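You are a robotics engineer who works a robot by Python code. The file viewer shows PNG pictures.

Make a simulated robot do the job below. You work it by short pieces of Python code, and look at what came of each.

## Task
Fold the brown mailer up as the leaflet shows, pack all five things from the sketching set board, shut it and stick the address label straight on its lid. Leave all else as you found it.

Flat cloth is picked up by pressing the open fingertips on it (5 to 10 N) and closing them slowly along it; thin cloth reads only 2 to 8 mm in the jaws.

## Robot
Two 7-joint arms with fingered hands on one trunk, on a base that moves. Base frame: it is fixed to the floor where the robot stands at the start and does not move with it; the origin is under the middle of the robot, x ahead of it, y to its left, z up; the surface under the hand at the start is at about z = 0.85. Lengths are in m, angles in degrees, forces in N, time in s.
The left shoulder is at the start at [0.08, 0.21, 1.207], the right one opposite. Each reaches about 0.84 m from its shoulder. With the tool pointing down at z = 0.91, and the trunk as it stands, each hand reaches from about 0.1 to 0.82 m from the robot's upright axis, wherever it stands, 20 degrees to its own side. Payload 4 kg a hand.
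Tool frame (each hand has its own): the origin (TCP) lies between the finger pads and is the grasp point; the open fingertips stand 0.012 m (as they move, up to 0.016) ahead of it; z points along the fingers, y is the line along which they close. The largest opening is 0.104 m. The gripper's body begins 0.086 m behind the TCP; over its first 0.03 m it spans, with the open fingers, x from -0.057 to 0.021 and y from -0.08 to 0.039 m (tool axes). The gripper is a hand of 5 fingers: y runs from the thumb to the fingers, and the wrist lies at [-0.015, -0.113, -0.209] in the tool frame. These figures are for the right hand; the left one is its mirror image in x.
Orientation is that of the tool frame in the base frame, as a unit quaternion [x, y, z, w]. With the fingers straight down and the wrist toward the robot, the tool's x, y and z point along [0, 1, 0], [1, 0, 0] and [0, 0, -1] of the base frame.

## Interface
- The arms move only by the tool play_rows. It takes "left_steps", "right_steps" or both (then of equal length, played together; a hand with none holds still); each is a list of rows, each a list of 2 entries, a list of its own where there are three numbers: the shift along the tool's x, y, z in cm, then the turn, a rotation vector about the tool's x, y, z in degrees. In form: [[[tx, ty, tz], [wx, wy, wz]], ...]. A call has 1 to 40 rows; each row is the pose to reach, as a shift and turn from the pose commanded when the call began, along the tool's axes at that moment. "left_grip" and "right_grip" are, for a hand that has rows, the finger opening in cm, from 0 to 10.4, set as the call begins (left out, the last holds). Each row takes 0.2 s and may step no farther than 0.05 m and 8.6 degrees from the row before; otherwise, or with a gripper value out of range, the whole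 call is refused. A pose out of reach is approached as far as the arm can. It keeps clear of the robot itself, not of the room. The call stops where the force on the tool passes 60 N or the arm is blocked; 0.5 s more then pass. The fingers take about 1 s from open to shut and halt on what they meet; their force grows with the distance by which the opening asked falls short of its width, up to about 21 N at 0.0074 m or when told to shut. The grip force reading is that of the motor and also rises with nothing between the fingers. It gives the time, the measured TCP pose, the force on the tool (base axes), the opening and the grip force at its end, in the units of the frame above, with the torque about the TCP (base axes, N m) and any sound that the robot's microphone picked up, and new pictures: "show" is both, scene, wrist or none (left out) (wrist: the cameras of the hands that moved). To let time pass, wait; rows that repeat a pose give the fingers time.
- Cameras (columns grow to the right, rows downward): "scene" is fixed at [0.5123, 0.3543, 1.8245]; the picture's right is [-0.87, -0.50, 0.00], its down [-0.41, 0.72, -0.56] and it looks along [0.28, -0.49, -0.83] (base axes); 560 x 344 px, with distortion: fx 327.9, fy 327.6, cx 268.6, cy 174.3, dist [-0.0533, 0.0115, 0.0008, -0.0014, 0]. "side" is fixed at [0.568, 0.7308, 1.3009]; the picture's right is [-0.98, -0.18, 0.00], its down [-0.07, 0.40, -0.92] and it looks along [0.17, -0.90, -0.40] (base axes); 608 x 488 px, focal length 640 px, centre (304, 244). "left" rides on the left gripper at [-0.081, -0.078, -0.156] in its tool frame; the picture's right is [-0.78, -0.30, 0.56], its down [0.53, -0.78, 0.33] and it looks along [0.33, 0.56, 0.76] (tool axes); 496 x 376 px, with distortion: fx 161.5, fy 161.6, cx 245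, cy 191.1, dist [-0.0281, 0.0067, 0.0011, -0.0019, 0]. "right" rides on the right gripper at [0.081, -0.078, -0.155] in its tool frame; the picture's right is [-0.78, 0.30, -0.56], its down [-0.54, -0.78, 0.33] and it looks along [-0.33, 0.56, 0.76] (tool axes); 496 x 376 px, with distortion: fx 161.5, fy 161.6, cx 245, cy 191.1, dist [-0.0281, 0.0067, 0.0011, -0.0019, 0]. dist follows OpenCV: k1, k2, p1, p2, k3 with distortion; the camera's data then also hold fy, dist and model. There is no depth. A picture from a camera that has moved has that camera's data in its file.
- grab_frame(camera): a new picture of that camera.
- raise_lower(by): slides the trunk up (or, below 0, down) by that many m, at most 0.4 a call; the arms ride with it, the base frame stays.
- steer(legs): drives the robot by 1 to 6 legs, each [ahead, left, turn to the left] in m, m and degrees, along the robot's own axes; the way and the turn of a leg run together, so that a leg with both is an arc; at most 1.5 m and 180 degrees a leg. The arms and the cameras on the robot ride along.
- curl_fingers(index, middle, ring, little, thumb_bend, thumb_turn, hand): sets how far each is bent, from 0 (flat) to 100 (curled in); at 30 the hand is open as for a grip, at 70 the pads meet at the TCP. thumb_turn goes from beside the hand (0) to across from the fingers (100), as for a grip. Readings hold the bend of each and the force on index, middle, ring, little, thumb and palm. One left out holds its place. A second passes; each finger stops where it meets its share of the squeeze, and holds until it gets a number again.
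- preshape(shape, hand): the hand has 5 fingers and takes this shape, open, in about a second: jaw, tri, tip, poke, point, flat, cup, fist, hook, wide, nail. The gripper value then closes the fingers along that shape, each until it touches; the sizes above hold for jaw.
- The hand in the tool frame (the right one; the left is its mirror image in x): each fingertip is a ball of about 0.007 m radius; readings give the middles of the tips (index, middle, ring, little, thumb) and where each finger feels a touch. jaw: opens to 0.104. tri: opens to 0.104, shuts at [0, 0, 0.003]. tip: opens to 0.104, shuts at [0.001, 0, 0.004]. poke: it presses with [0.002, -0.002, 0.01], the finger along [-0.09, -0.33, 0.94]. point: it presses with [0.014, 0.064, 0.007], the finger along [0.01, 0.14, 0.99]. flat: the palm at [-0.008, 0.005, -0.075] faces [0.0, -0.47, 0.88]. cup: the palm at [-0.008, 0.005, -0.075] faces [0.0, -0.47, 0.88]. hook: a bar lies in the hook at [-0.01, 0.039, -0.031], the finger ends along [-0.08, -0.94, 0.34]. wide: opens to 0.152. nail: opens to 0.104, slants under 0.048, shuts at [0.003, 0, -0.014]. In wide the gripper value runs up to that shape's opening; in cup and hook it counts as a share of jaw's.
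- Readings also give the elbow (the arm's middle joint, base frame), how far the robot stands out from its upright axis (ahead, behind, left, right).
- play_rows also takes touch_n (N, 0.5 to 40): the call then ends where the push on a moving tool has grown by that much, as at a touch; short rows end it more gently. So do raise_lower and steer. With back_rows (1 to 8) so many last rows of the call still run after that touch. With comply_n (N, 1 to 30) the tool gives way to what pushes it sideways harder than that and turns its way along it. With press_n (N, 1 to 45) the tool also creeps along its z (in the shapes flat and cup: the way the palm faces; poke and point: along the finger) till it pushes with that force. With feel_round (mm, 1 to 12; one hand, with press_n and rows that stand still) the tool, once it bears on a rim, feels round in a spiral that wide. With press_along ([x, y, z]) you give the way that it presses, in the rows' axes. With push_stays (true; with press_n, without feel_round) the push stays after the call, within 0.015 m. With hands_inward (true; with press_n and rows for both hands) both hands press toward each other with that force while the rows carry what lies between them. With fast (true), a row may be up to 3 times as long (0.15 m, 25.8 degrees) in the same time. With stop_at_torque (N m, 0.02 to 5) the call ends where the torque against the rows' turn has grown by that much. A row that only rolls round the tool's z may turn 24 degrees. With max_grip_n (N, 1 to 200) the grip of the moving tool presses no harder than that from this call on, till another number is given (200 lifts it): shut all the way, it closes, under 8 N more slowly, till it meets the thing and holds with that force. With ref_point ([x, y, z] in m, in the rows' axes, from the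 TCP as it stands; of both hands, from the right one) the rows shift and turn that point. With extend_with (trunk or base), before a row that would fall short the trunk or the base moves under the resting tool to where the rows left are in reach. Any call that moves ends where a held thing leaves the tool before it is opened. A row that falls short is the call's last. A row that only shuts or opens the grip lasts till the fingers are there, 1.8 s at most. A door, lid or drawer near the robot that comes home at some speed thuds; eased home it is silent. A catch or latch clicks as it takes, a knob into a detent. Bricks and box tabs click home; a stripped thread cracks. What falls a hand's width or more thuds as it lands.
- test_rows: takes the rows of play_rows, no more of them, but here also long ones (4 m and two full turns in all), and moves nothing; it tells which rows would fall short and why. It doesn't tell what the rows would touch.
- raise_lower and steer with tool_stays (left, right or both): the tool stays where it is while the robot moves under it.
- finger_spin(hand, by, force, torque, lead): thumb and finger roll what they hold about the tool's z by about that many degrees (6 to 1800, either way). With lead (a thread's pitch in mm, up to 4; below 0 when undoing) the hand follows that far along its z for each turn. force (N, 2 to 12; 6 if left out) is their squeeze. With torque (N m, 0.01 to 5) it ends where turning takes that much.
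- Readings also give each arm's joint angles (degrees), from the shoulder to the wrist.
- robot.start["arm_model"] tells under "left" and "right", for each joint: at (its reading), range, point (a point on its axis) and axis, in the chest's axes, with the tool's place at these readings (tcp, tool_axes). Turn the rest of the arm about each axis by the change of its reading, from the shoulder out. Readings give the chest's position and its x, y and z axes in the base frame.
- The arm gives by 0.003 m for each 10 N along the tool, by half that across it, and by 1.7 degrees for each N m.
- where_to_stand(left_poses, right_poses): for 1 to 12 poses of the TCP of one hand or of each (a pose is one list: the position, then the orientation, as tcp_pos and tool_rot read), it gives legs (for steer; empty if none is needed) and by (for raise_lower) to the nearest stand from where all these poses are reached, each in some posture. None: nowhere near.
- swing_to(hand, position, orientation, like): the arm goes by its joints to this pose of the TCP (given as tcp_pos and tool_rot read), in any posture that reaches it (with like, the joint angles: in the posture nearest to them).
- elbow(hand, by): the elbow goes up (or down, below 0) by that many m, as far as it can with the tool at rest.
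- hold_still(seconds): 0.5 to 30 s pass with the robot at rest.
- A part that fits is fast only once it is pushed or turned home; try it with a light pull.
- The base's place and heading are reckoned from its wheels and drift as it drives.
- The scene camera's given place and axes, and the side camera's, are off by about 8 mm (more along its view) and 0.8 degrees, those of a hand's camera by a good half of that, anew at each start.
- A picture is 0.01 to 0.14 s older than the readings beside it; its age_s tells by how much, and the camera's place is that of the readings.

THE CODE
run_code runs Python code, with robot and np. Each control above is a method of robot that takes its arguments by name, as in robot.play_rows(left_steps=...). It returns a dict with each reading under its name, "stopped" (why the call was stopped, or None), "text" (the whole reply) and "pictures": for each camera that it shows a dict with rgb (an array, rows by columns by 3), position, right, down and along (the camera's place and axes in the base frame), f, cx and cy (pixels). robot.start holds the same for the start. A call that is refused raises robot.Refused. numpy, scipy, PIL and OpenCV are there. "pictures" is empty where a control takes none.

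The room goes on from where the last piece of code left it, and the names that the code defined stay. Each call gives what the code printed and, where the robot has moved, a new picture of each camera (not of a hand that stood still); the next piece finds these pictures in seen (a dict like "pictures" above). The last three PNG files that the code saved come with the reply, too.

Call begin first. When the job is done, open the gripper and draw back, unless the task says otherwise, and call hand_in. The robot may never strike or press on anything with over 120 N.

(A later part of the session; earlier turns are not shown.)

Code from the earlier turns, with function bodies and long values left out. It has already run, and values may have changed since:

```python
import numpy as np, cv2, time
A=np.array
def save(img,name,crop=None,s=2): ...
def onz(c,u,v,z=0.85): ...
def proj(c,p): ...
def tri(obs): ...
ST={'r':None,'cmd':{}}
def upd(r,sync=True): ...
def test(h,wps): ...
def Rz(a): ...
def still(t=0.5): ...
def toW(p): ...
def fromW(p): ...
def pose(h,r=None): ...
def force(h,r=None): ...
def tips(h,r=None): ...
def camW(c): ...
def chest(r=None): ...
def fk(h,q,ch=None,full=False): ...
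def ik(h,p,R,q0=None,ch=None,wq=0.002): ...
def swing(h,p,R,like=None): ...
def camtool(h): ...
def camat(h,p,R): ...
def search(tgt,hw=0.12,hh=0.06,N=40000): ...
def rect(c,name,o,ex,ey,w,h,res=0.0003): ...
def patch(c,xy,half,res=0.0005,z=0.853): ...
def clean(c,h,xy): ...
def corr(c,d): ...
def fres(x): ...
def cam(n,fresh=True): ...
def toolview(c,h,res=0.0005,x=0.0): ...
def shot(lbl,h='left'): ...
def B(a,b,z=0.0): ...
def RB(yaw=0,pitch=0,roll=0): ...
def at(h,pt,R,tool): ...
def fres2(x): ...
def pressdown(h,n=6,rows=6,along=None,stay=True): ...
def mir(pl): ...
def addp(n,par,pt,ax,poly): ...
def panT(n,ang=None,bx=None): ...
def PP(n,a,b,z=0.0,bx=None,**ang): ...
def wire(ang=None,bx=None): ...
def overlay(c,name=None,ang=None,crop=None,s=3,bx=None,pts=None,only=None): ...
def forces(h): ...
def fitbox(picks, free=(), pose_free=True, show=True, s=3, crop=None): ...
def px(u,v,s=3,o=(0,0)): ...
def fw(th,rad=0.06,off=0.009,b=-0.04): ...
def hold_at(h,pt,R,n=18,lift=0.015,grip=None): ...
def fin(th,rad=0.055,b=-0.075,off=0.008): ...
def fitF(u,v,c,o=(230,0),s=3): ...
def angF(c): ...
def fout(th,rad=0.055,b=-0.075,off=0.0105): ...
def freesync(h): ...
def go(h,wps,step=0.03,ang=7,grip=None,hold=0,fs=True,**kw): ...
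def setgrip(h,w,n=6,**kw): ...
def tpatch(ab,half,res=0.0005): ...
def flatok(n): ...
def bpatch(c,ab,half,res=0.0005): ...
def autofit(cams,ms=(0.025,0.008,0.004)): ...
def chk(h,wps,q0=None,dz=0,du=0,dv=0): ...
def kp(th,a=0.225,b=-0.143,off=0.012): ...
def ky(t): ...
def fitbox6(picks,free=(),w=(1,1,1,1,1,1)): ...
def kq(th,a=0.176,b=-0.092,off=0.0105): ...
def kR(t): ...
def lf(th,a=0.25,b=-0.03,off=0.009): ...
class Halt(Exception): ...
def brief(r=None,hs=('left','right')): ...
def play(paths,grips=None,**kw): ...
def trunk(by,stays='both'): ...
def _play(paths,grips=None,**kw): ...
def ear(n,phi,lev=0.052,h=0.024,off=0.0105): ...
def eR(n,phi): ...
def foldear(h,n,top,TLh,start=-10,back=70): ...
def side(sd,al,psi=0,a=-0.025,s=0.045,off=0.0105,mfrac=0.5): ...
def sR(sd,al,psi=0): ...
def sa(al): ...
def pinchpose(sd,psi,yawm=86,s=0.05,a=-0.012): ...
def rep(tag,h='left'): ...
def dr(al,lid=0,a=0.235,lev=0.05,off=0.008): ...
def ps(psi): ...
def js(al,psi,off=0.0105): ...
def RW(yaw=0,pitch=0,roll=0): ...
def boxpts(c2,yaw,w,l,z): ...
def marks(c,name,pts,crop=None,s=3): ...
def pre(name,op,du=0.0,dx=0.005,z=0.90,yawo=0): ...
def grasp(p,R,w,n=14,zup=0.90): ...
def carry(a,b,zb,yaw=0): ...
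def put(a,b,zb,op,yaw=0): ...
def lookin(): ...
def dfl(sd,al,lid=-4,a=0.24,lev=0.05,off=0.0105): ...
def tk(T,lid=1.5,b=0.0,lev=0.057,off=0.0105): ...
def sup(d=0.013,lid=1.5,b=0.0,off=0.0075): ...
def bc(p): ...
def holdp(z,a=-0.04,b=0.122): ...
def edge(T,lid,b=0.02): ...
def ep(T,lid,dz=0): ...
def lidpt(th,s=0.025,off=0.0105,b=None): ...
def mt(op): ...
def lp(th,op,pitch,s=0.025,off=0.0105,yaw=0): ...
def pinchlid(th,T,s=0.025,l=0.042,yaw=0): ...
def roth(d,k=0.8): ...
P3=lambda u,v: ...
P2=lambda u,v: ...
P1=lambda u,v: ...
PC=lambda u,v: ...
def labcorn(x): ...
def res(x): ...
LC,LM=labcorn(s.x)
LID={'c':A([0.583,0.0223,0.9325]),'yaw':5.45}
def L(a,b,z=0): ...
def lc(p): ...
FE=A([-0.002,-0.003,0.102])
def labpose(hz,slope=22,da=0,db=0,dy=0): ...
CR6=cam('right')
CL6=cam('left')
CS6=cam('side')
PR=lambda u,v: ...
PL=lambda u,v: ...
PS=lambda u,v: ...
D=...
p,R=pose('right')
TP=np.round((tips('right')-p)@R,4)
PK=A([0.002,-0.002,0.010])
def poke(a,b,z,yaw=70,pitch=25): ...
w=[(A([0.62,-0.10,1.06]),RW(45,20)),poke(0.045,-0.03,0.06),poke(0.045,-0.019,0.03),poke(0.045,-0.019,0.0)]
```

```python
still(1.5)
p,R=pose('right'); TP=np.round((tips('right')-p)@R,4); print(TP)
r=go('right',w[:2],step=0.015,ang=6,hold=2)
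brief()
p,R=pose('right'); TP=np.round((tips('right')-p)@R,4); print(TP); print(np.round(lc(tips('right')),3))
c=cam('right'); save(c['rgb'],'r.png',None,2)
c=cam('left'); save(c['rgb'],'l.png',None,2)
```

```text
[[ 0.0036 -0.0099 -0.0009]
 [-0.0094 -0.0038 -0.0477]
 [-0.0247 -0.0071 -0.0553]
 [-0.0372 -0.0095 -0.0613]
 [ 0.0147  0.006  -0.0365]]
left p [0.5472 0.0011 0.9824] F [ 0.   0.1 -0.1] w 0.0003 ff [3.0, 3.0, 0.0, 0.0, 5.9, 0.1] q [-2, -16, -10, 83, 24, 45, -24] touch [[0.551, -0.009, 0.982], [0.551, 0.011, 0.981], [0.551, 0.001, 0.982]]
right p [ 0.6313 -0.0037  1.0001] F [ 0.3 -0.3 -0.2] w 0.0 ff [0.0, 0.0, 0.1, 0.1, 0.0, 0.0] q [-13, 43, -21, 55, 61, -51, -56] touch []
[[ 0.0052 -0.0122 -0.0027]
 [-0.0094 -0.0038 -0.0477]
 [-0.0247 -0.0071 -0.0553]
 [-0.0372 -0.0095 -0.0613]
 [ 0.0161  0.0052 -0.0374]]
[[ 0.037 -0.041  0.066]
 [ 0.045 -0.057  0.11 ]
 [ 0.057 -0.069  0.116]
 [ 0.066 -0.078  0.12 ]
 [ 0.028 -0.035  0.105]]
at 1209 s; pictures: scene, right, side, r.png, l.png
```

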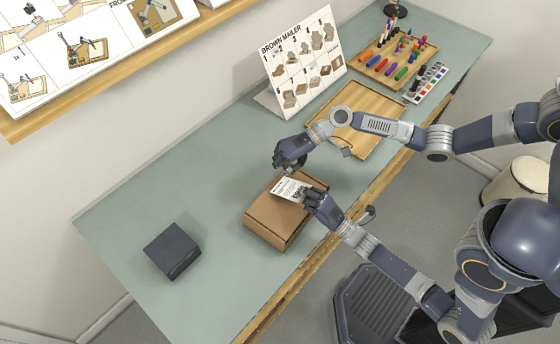

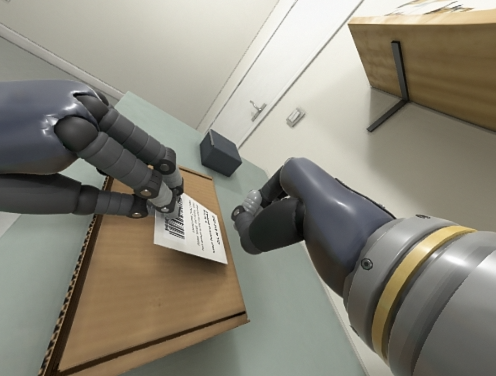

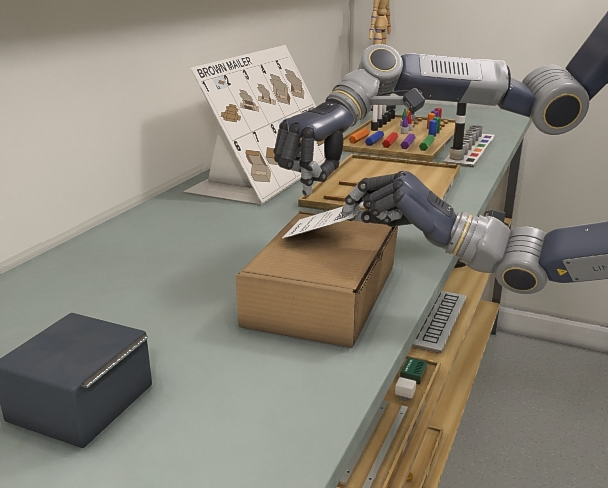

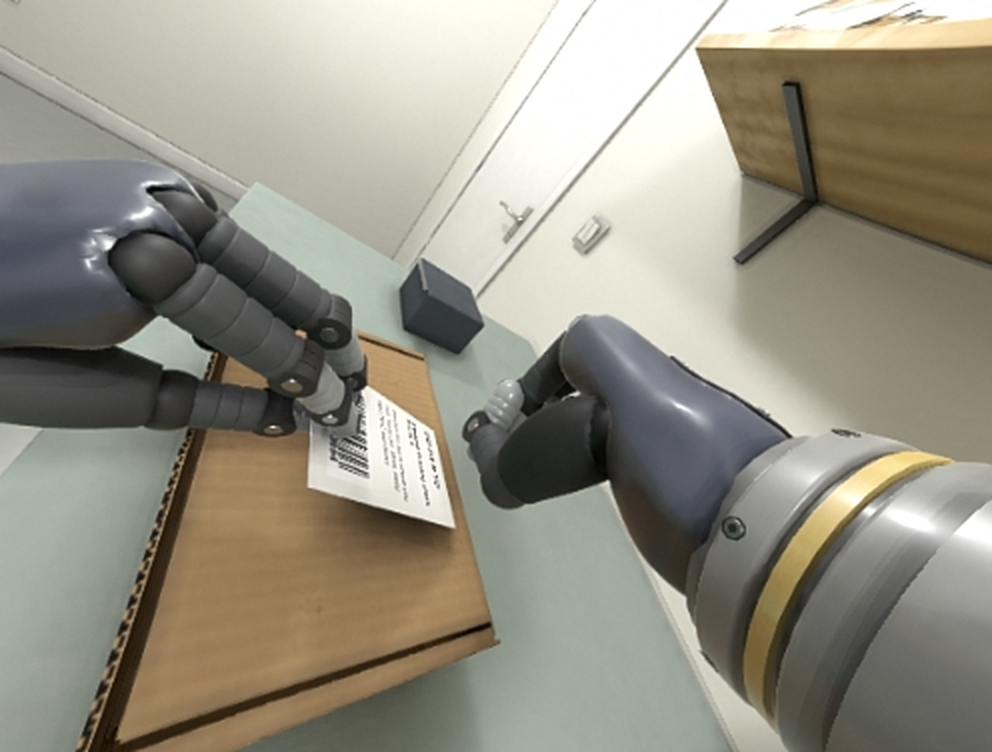

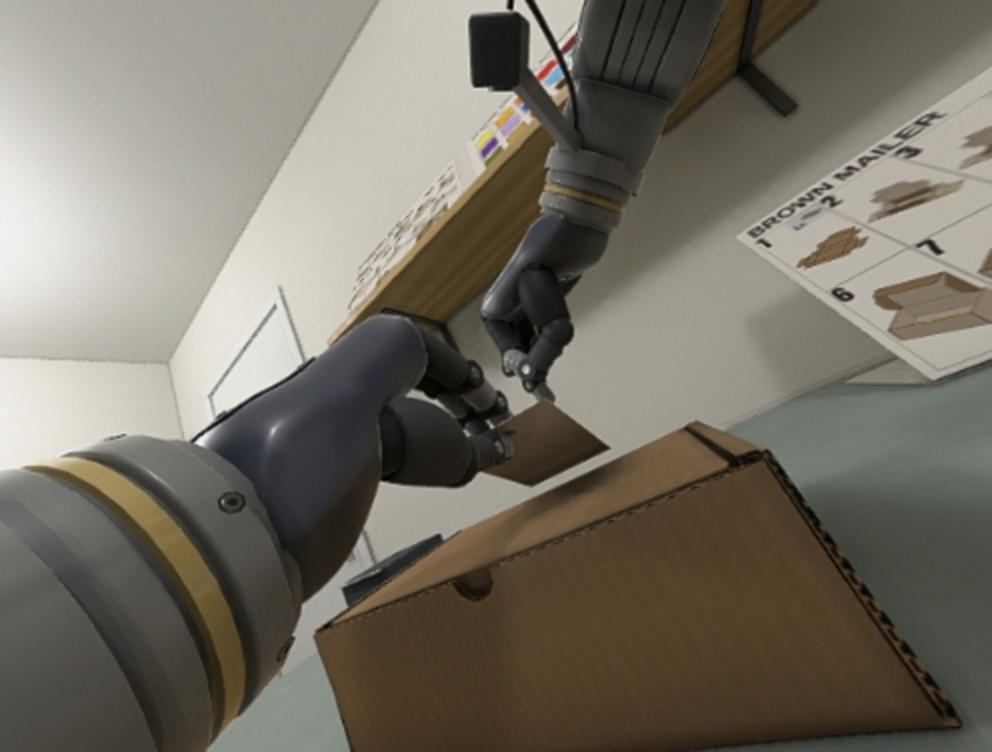

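```python
r=go('left',[labpose(0.005,slope=20)],step=0.003,ang=1.5,hold=3,fs=False)
brief()
p,R=pose('right'); TP=np.round((tips('right')-p)@R,4); print(TP[0], ST['r']['right_bend'])
p,R=pose('left'); print('FE',np.round(lc(p+R@FE),4))
CR6=cam('right'); CL6=cam('left'); CS6=cam('side')
save(CR6['rgb'],'r.png',(30,150,270,376),4)
save(CL6['rgb'],'l.png',(190,130,400,300),5)
save(CS6['rgb'],'s.png',(220,170,440,350),5)
```

```text
left p [0.5444 0.0029 0.9705] F [ 0.3 -0.3 -0. ] w 0.0003 ff [3.0, 3.0, 0.1, 0.0, 6.0, 0.1] q [-3, -15, -9, 78, 21, 50, -21] touch [[0.548, -0.005, 0.97], [0.546, 0.012, 0.97], [0.547, 0.003, 0.969]]
right p [ 0.6312 -0.0037  1.0001] F [ 0.  -0.  -0.2] w 0.0 ff [0.0, 0.1, 0.0, 0.0, 0.0, 0.0] q [-13, 43, -21, 55, 61, -51, -56] touch []
[ 0.0052 -0.0122 -0.0027] [75.0, 93.0, 95.0, 96.0, 100.0, 87.0]
FE [ 0.0573 -0.0178  0.0057]
at 1211 s; pictures: scene, left, side, r.png, l.png, s.png
```

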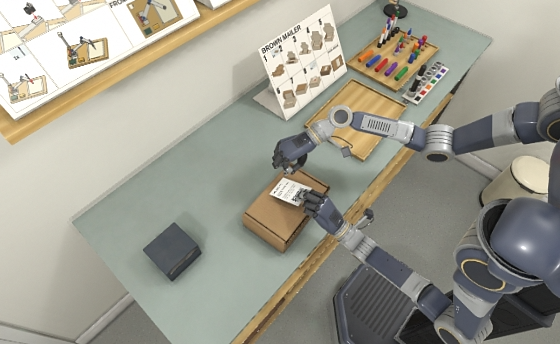

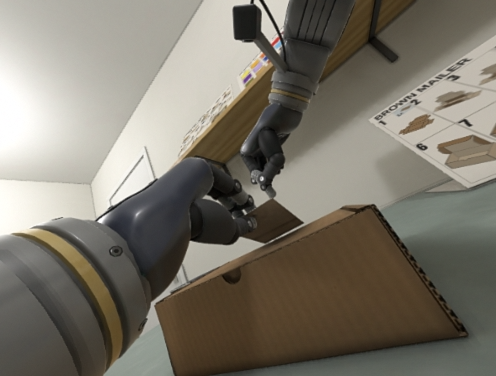

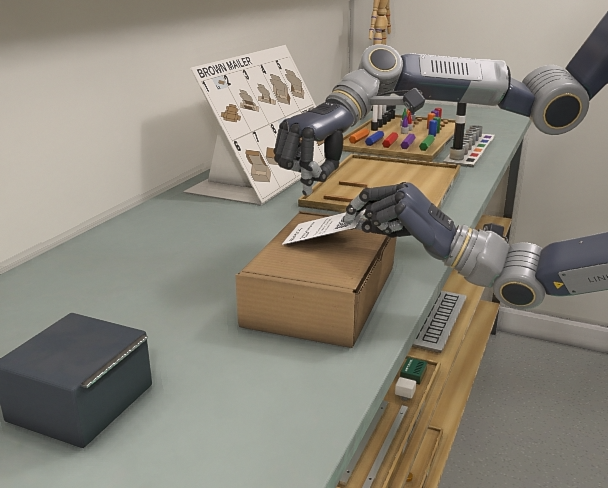

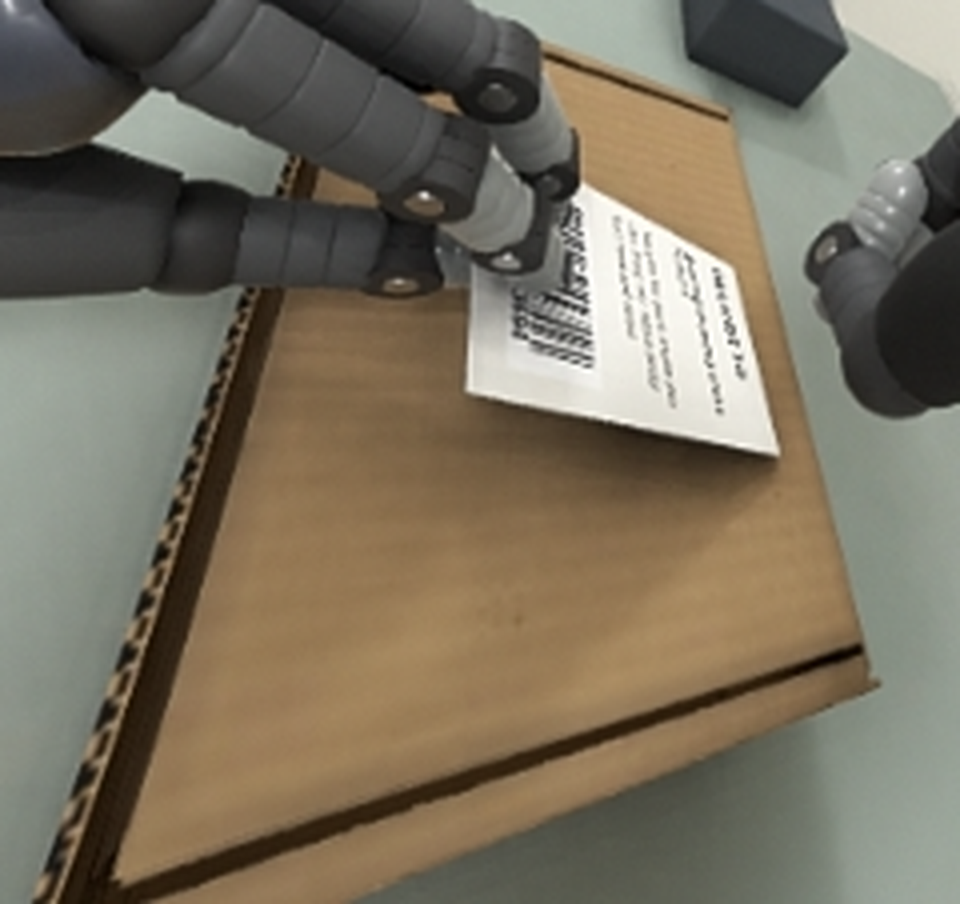

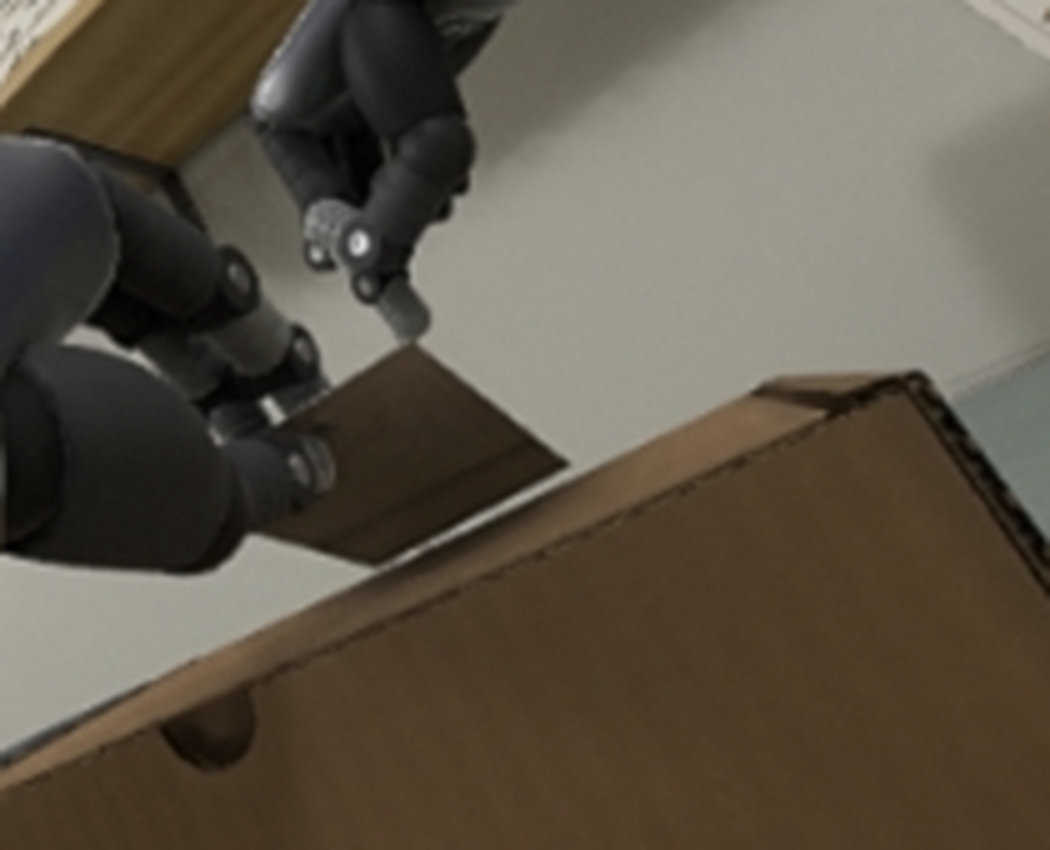

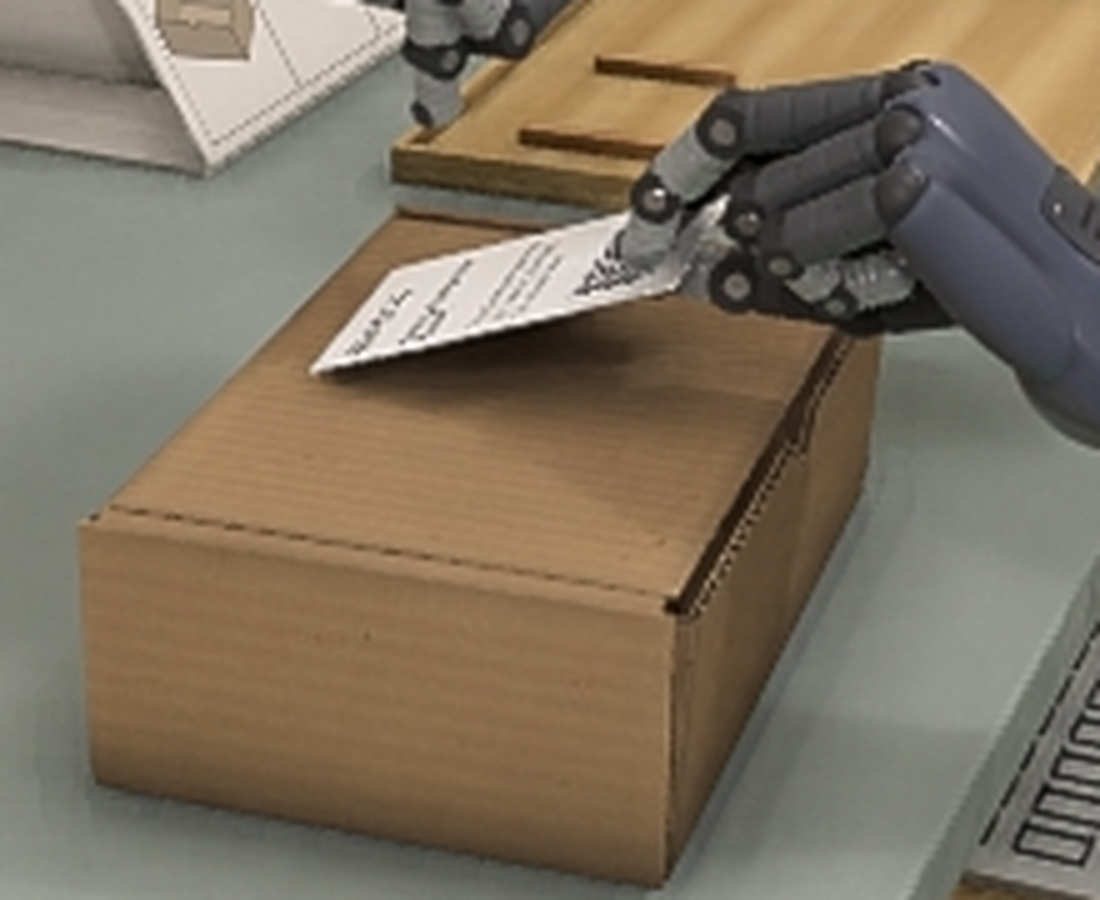

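```python
PR=lambda u,v:(CR6,)+tuple(px(u,v,4,(30,150)))
PL=lambda u,v:(CL6,)+tuple(px(u,v,5,(190,130)))
PS=lambda u,v:(CS6,)+tuple(px(u,v,5,(220,170)))
D={'FL':[PR(733,266),PL(374,567),PS(309,374)],'FR':[PR(780,457),PL(570,463),PS(393,271)],'NR':[PR(467,393),PL(415,342)],
   'lidFL':[PR(733,123),PS(112,509)],'lidFR':[PR(862,644),PL(750,392),PS(395,216)],'lidNR':[PR(118,884),PL(829,412)]}
for k,v in D.items():
    a,e=tri(v); print(k,np.round(lc(a),4),e)
def lortho(c,name,z=0.0,res=0.0003,a0=-0.1,a1=0.1,b0=-0.14,b1=0.14):
    import cv2
    from PIL import Image,ImageDraw
    aa=np.arange(a1,a0,-res); bb=np.arange(b1,b0,-res)
    G=np.stack(np.meshgrid(aa,bb,indexing='ij'),-1)
    P=LID['c']+np.concatenate([G,np.full(G.shape[:2]+(1,),z)],-1).reshape(-1,3)@Rz(LID['yaw']).T
    uv=A(proj(c,P))[:,:2].reshape(G.shape).astype(np.float32)
    im=cv2.remap(c['rgb'],uv[...,0],uv[...,1],cv2.INTER_CUBIC)
    I=Image.fromarray(im); d=ImageDraw.Draw(I)
    for a in np.arange(-0.08,0.081,0.02):
        for b in np.arange(-0.12,0.121,0.02):
            x=(b1-b)/res; y=(a1-a)/res; d.line([x-3,y,x+3,y],fill='red'); d.line([x,y-3,x,y+3],fill='red')
        d.text((2,(a1-a)/res-5),'%.2f'%a,fill='red')
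    for b in np.arange(-0.12,0.121,0.02): d.text(((b1-b)/res-12,2),'%.2f'%b,fill='red')
    I.save(name); return im
lortho(CR6,'o.png',0.004)
```

```text
FL [0.058  0.0205 0.0037] [0.0014 0.0013 0.0014]
FR [ 0.0594 -0.0561  0.006 ] [0.0018 0.0017 0.0011]
NR [-0.0458 -0.0565  0.0451] [0.0012 0.0012]
lidFL [0.0786 0.1135 0.0002] [0.0015 0.0015]
lidFR [ 0.0787 -0.1122  0.0012] [0.0014 0.001  0.001 ]
lidNR [-0.0736 -0.112   0.0006] [0.0012 0.0012]
at 1211 s; pictures: o.png
```

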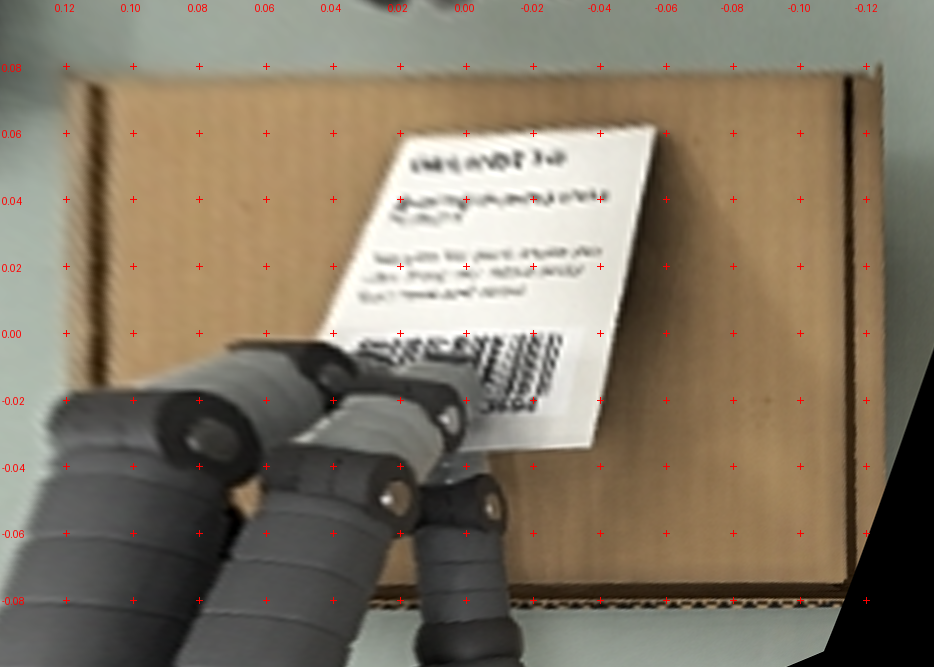

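```python
def labpose(hz,slope=22,da=0,db=0,dy=-0.3,roll=1.3):
    R=RW(LID['yaw']+dy,90-slope)@Rz(roll)@LM.T
    return at('left',L(0.057+da,-0.019+db,hz),R,FE)
r=go('left',[labpose(0.004,slope=20,db=-0.0005)],step=0.002,ang=1.0,hold=1,fs=False)
r=go('left',[labpose(-0.001,slope=18.5,db=-0.0005)],step=0.001,ang=0.5,hold=2,fs=False,touch_n=3)
print(r['stopped'])
PK=A([0.0052,-0.0122,-0.0027])
def poke(a,b,z,yaw=70,pitch=30): return at('right',L(a,b,z+0.007),RW(yaw,pitch),PK)
r=go('right',[poke(0.05,-0.018,0.018)],step=0.008,ang=2,hold=2,fs=False)
brief(); print(np.round(lc(tips('right')),4)); print(np.round(lc(tips('left')),4))
CR6=cam('right'); CL6=cam('left'); CS6=cam('side')
save(CR6['rgb'],'r.png',(60,120,320,376),4)
save(CL6['rgb'],'l.png',(190,130,400,300),5)
save(CS6['rgb'],'s.png',(220,150,440,330),5)
```

```text
None
left p [0.5439 0.0038 0.9631] F [-0.   0.1 -0.1] w 0.0003 ff [2.7, 3.2, 0.0, 0.1, 5.9, 0.0] q [-4, -14, -8, 74, 19, 53, -19] touch [[0.548, -0.005, 0.962], [0.547, 0.013, 0.962], [0.547, 0.004, 0.963]]
right p [0.6443 0.0215 0.9597] F [-0.  -0.   0.6] w 0.0 ff [0.1, 0.1, 0.0, 0.1, 0.0, 0.1] q [-18, 44, -16, 40, 74, -44, -75] touch []
[[ 0.0523 -0.0163  0.0244]
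 [ 0.0591 -0.0361  0.0677]
 [ 0.0702 -0.0486  0.0726]
 [ 0.0794 -0.0584  0.0767]
 [ 0.0414 -0.0137  0.0632]]
[[-0.0353 -0.0263  0.036 ]
 [-0.0348 -0.0075  0.0362]
 [-0.1044  0.0082  0.0456]
 [-0.1096  0.0193  0.0453]
 [-0.0384 -0.0172  0.026 ]]
at 1217 s; pictures: scene, right, left, side, r.png, l.png, s.png
```

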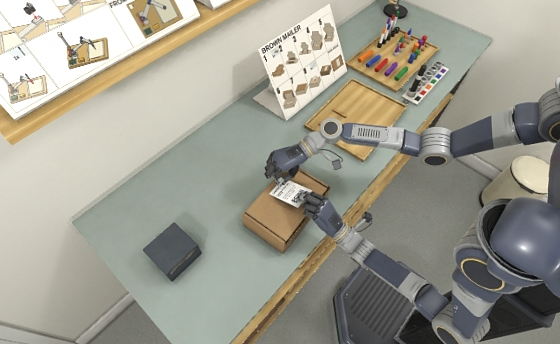

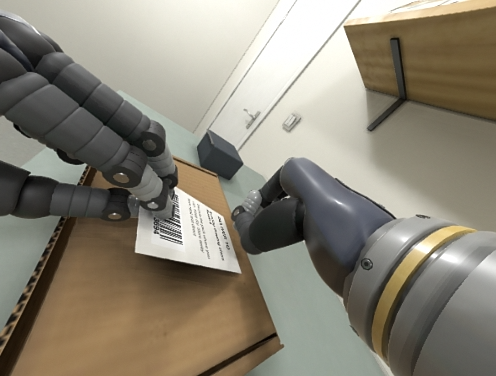

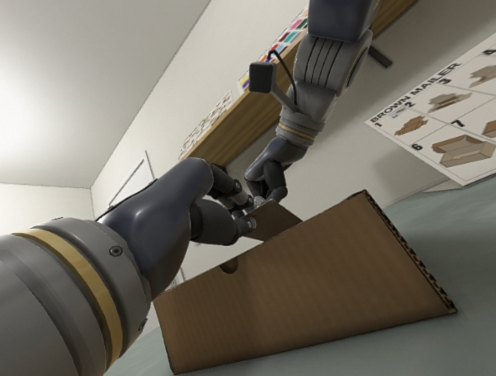

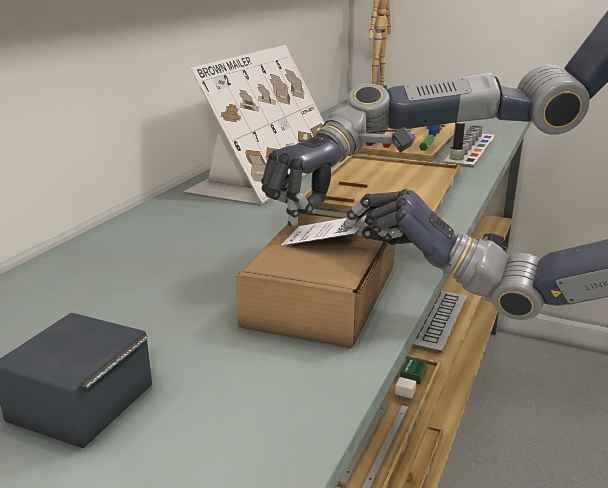

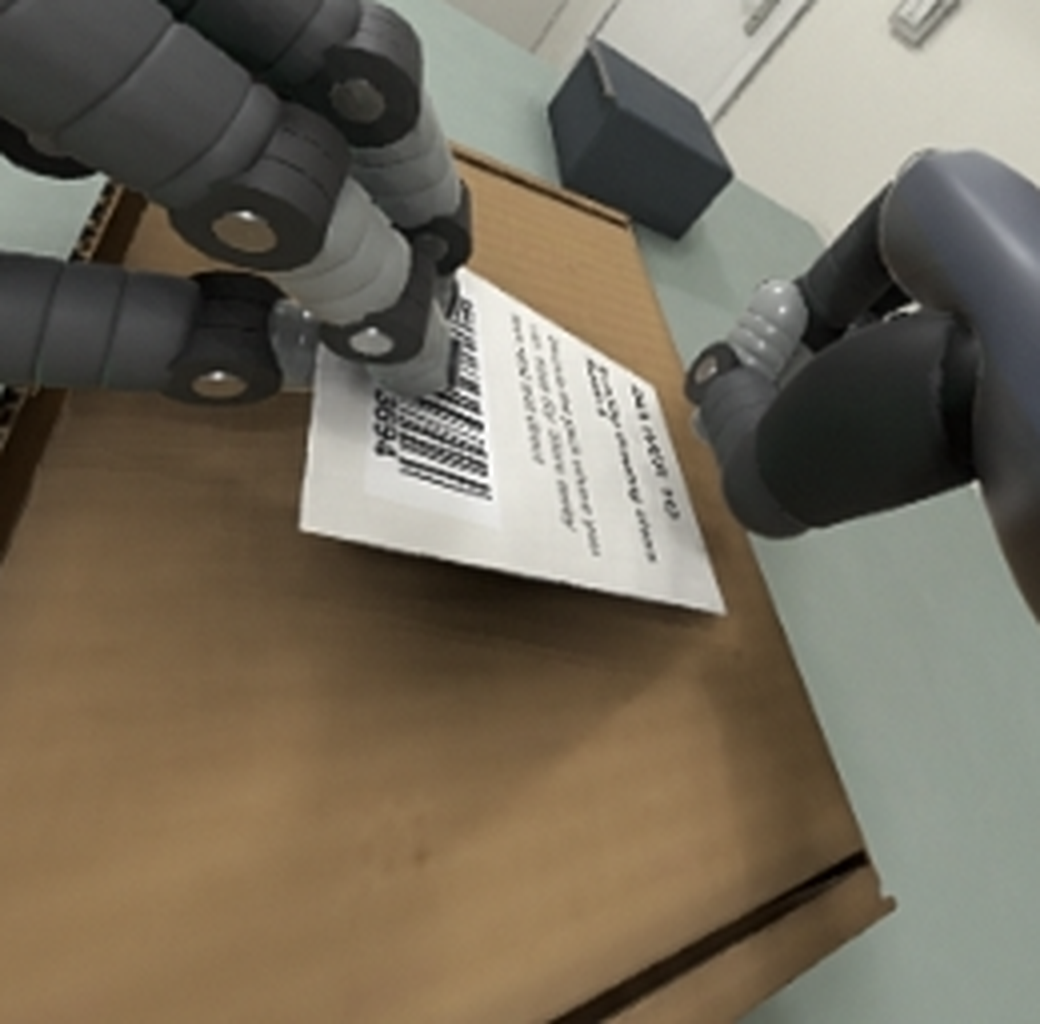

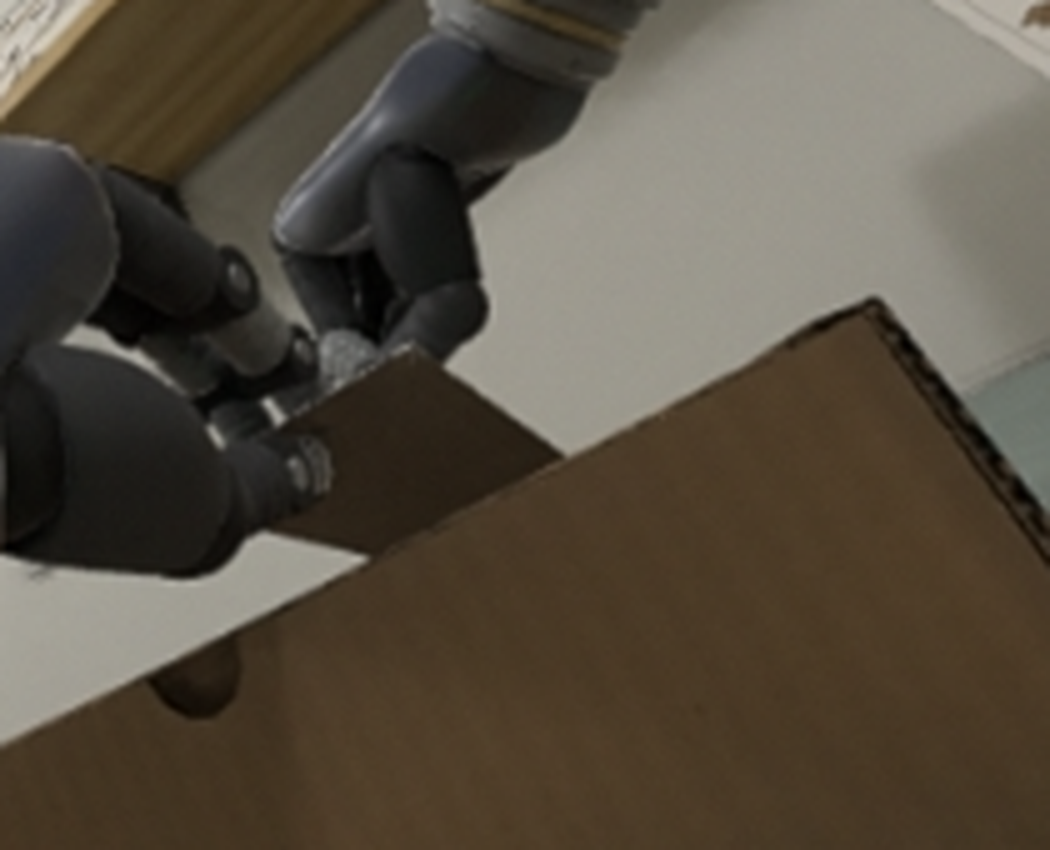

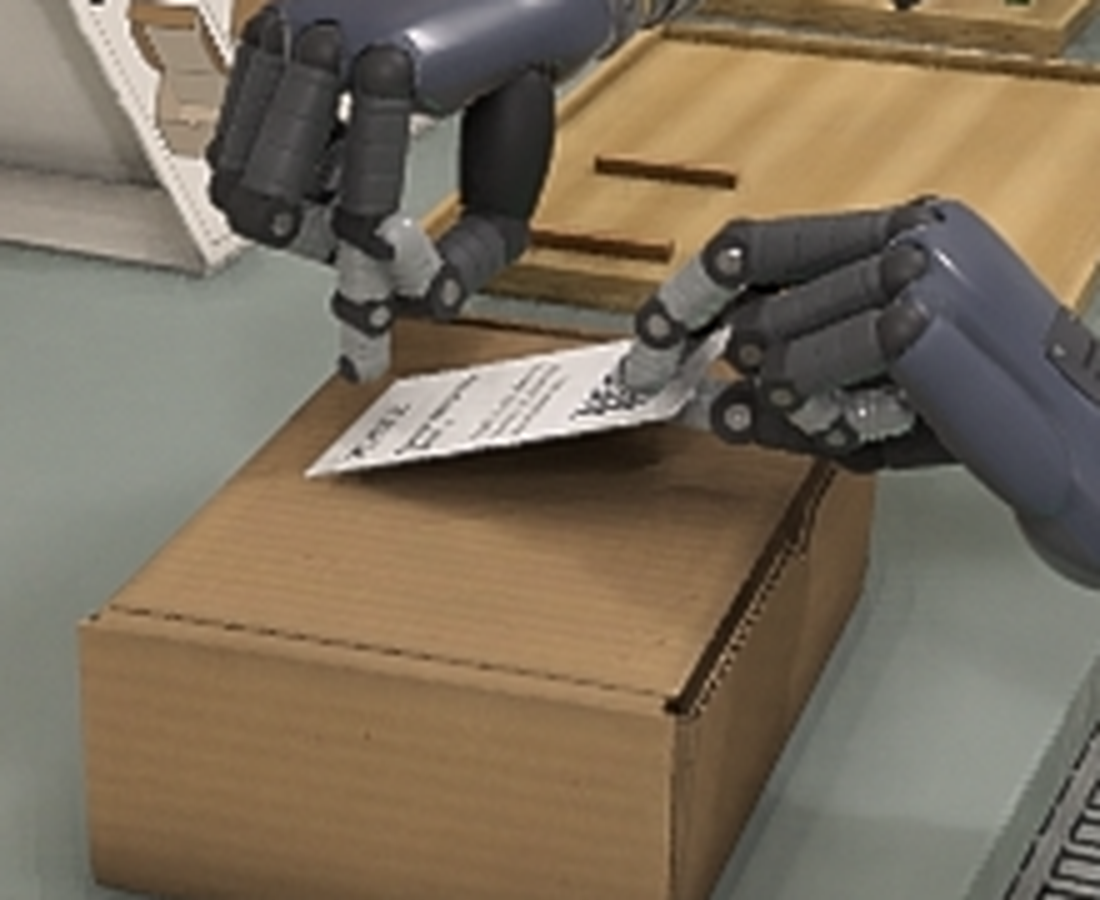

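```python
PR=lambda u,v:(CR6,)+tuple(px(u,v,4,(60,120)))
PL=lambda u,v:(CL6,)+tuple(px(u,v,5,(190,130)))
PS=lambda u,v:(CS6,)+tuple(px(u,v,5,(220,150)))
D={'FL':[PR(653,384),PS(303,477)],'FR':[PR(726,614),PS(396,380)],'NR':[PR(301,529),PL(415,342)],
   'lidFL':[PR(635,229),PS(112,609)],'lidFR':[PR(864,848),PS(395,316)]}
for k,v in D.items():
    a,e=tri(v); print(k,np.round(lc(a),4),e)
im=lortho(CR6,'o.png',0.002)
```

```text
FL [0.0602 0.0191 0.0013] [0.0008 0.0008]
FR [ 0.0588 -0.0579  0.0019] [0.0005 0.0005]
NR [-0.0482 -0.0561  0.0364] [0.0012 0.0012]
lidFL [0.0792 0.1129 0.0006] [0.0023 0.0023]
lidFR [ 0.0784 -0.1122  0.0012] [0.0008 0.0008]
at 1217 s; pictures: o.png
```

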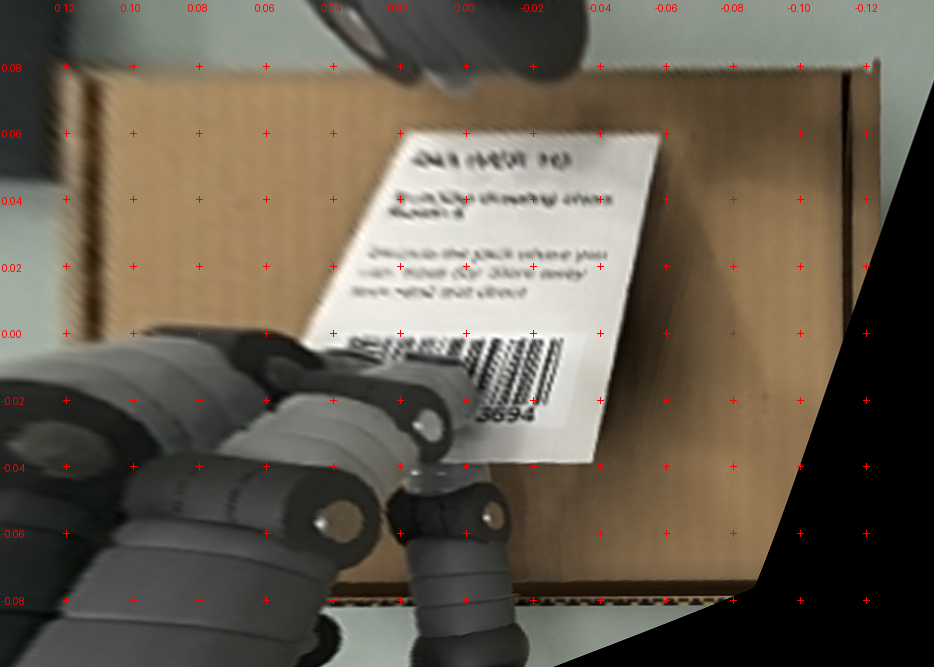

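```python
r=go('right',[poke(0.047,-0.0205,0.010),poke(0.047,-0.0205,-0.004)],step=0.0015,ang=2,hold=1,fs=False,touch_n=2.5)
print(r['stopped']); brief(); print(np.round(lc(tips('right')[0]),4))
r=pressdown('right',4,6)
brief(); print(np.round(lc(tips('right')[0]),4)); print([l for l in ST['r']['text'].split('\n') if 'sound' in l or 'heard' in l])
CR6=cam('right'); CL6=cam('left'); CS6=cam('side')
save(CR6['rgb'],'r.png',(60,120,320,376),4)
save(CS6['rgb'],'s.png',(220,150,440,330),5)
```

```text
!! right off by 0.007 | stopped in row 14 (right hand): the force on the tool changed by as much as was asked; the
stopped in row 14 (right hand): the force on the tool changed by as much as was asked; the commanded pose now lies on the row's line, as far along as the tool got
left p [0.544  0.0037 0.9632] F [-0.3  0.3 -0.5] w 0.0003 ff [2.9, 3.1, 0.1, 0.1, 6.1, 0.0] q [-4, -14, -8, 74, 19, 53, -19] touch [[0.548, -0.003, 0.963], [0.545, 0.012, 0.962], [0.547, 0.004, 0.962]]
right p [0.6402 0.019  0.9444] F [ 0.2  0.6 -0.1] w 0.0 ff [0.1, 0.0, 0.1, 0.1, 0.0, 0.1] q [-19, 44, -14, 38, 76, -43, -78] touch []
[ 0.051  -0.015   0.0081]
left p [0.5436 0.0036 0.9632] F [-0.1 -0.2  0. ] w 0.0003 ff [2.9, 2.9, 0.1, 0.0, 6.0, 0.0] q [-4, -14, -8, 74, 19, 53, -19] touch [[0.548, -0.005, 0.962], [0.546, 0.013, 0.963], [0.547, 0.004, 0.962]]
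right p [0.6411 0.0183 0.9419] F [ 0.3 -0.7  2.4] w 0.0 ff [2.6, 0.0, 0.0, 0.0, 0.1, 0.1] q [-19, 44, -14, 37, 77, -43, -80] touch [[0.635, 0.014, 0.932]]
[ 0.0539 -0.0135  0.0067]
[]
at 1221 s; pictures: scene, right, side, r.png, s.png
```

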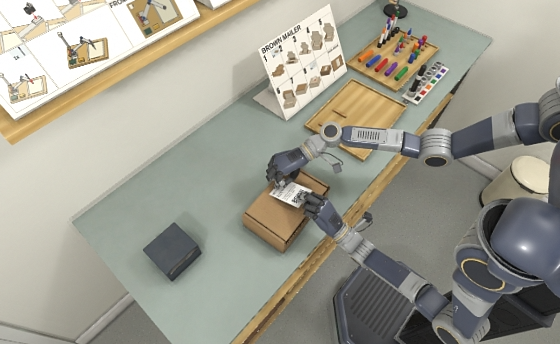

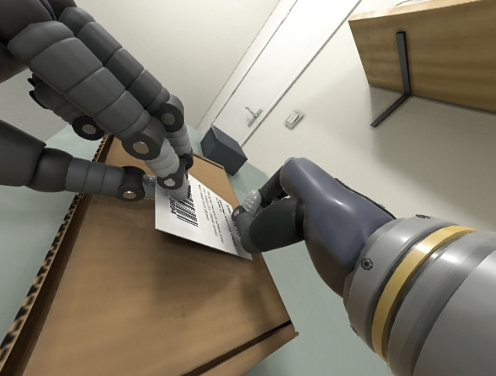

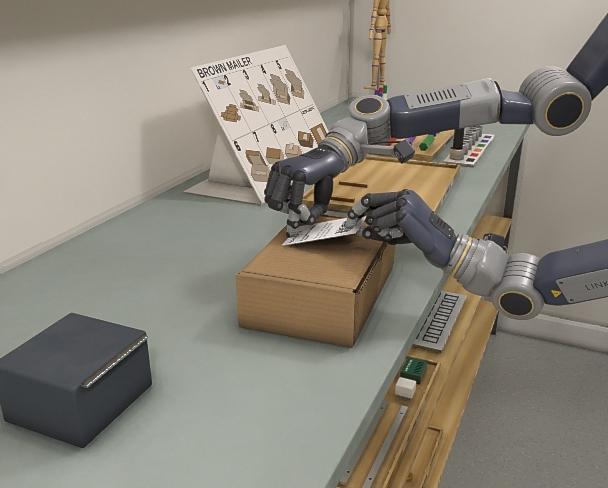

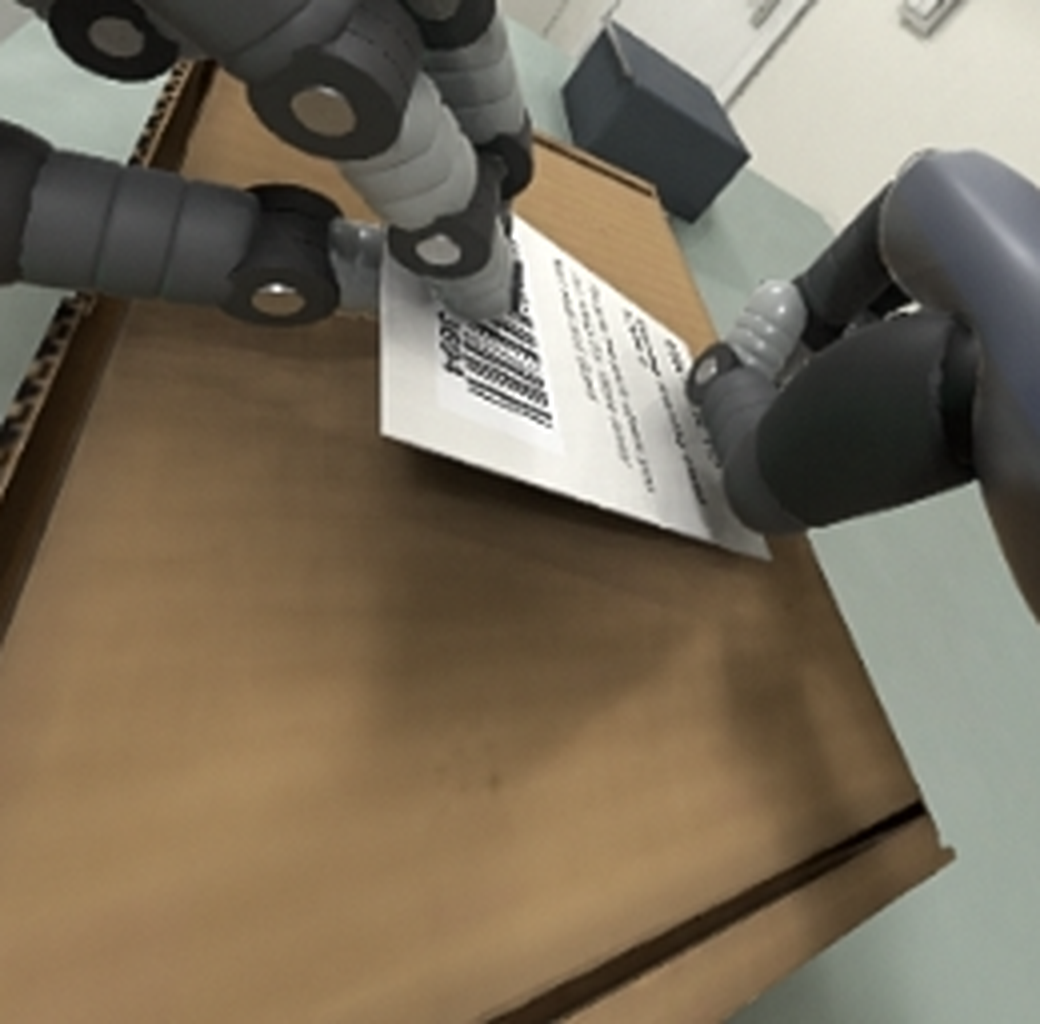

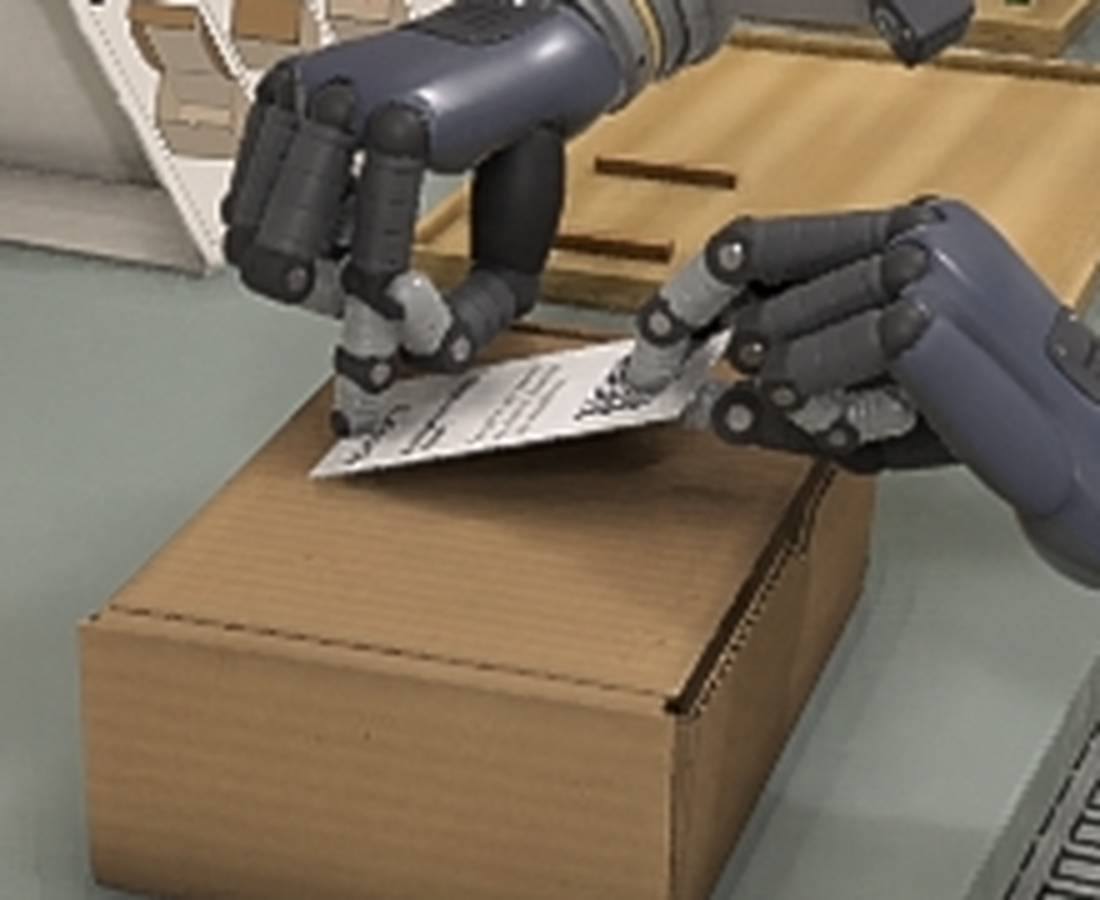

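```python
r=pressdown('right',5,8)
brief(); print(np.round(lc(tips('right')[0]),4)); print([l for l in ST['r']['text'].split('\n') if 'sound' in l or 'heard' in l])
CR6=cam('right'); CL6=cam('left'); CS6=cam('side')
PR=lambda u,v:(CR6,)+tuple(px(u,v,4,(60,120)))
save(CR6['rgb'],'r.png',(60,120,320,376),4)
save(CS6['rgb'],'s.png',(220,150,440,330),5)
im=lortho(CR6,'o.png',0.002)
```

```text
left p [0.5436 0.0034 0.9634] F [-0.3  0.1 -0. ] w 0.0003 ff [3.0, 3.0, 0.0, 0.1, 6.0, 0.0] q [-4, -14, -8, 74, 19, 53, -19] touch [[0.547, -0.005, 0.963], [0.546, 0.011, 0.963], [0.547, 0.004, 0.962]]
right p [0.6413 0.0182 0.939 ] F [ 0.5 -0.7  3.8] w 0.0 ff [4.0, 0.0, 0.1, 0.0, 0.0, 0.0] q [-19, 44, -14, 36, 77, -43, -80] touch [[0.639, 0.021, 0.931]]
[ 0.058  -0.0076  0.0062]
[]
at 1224 s; pictures: scene, right, side, r.png, s.png, o.png
```

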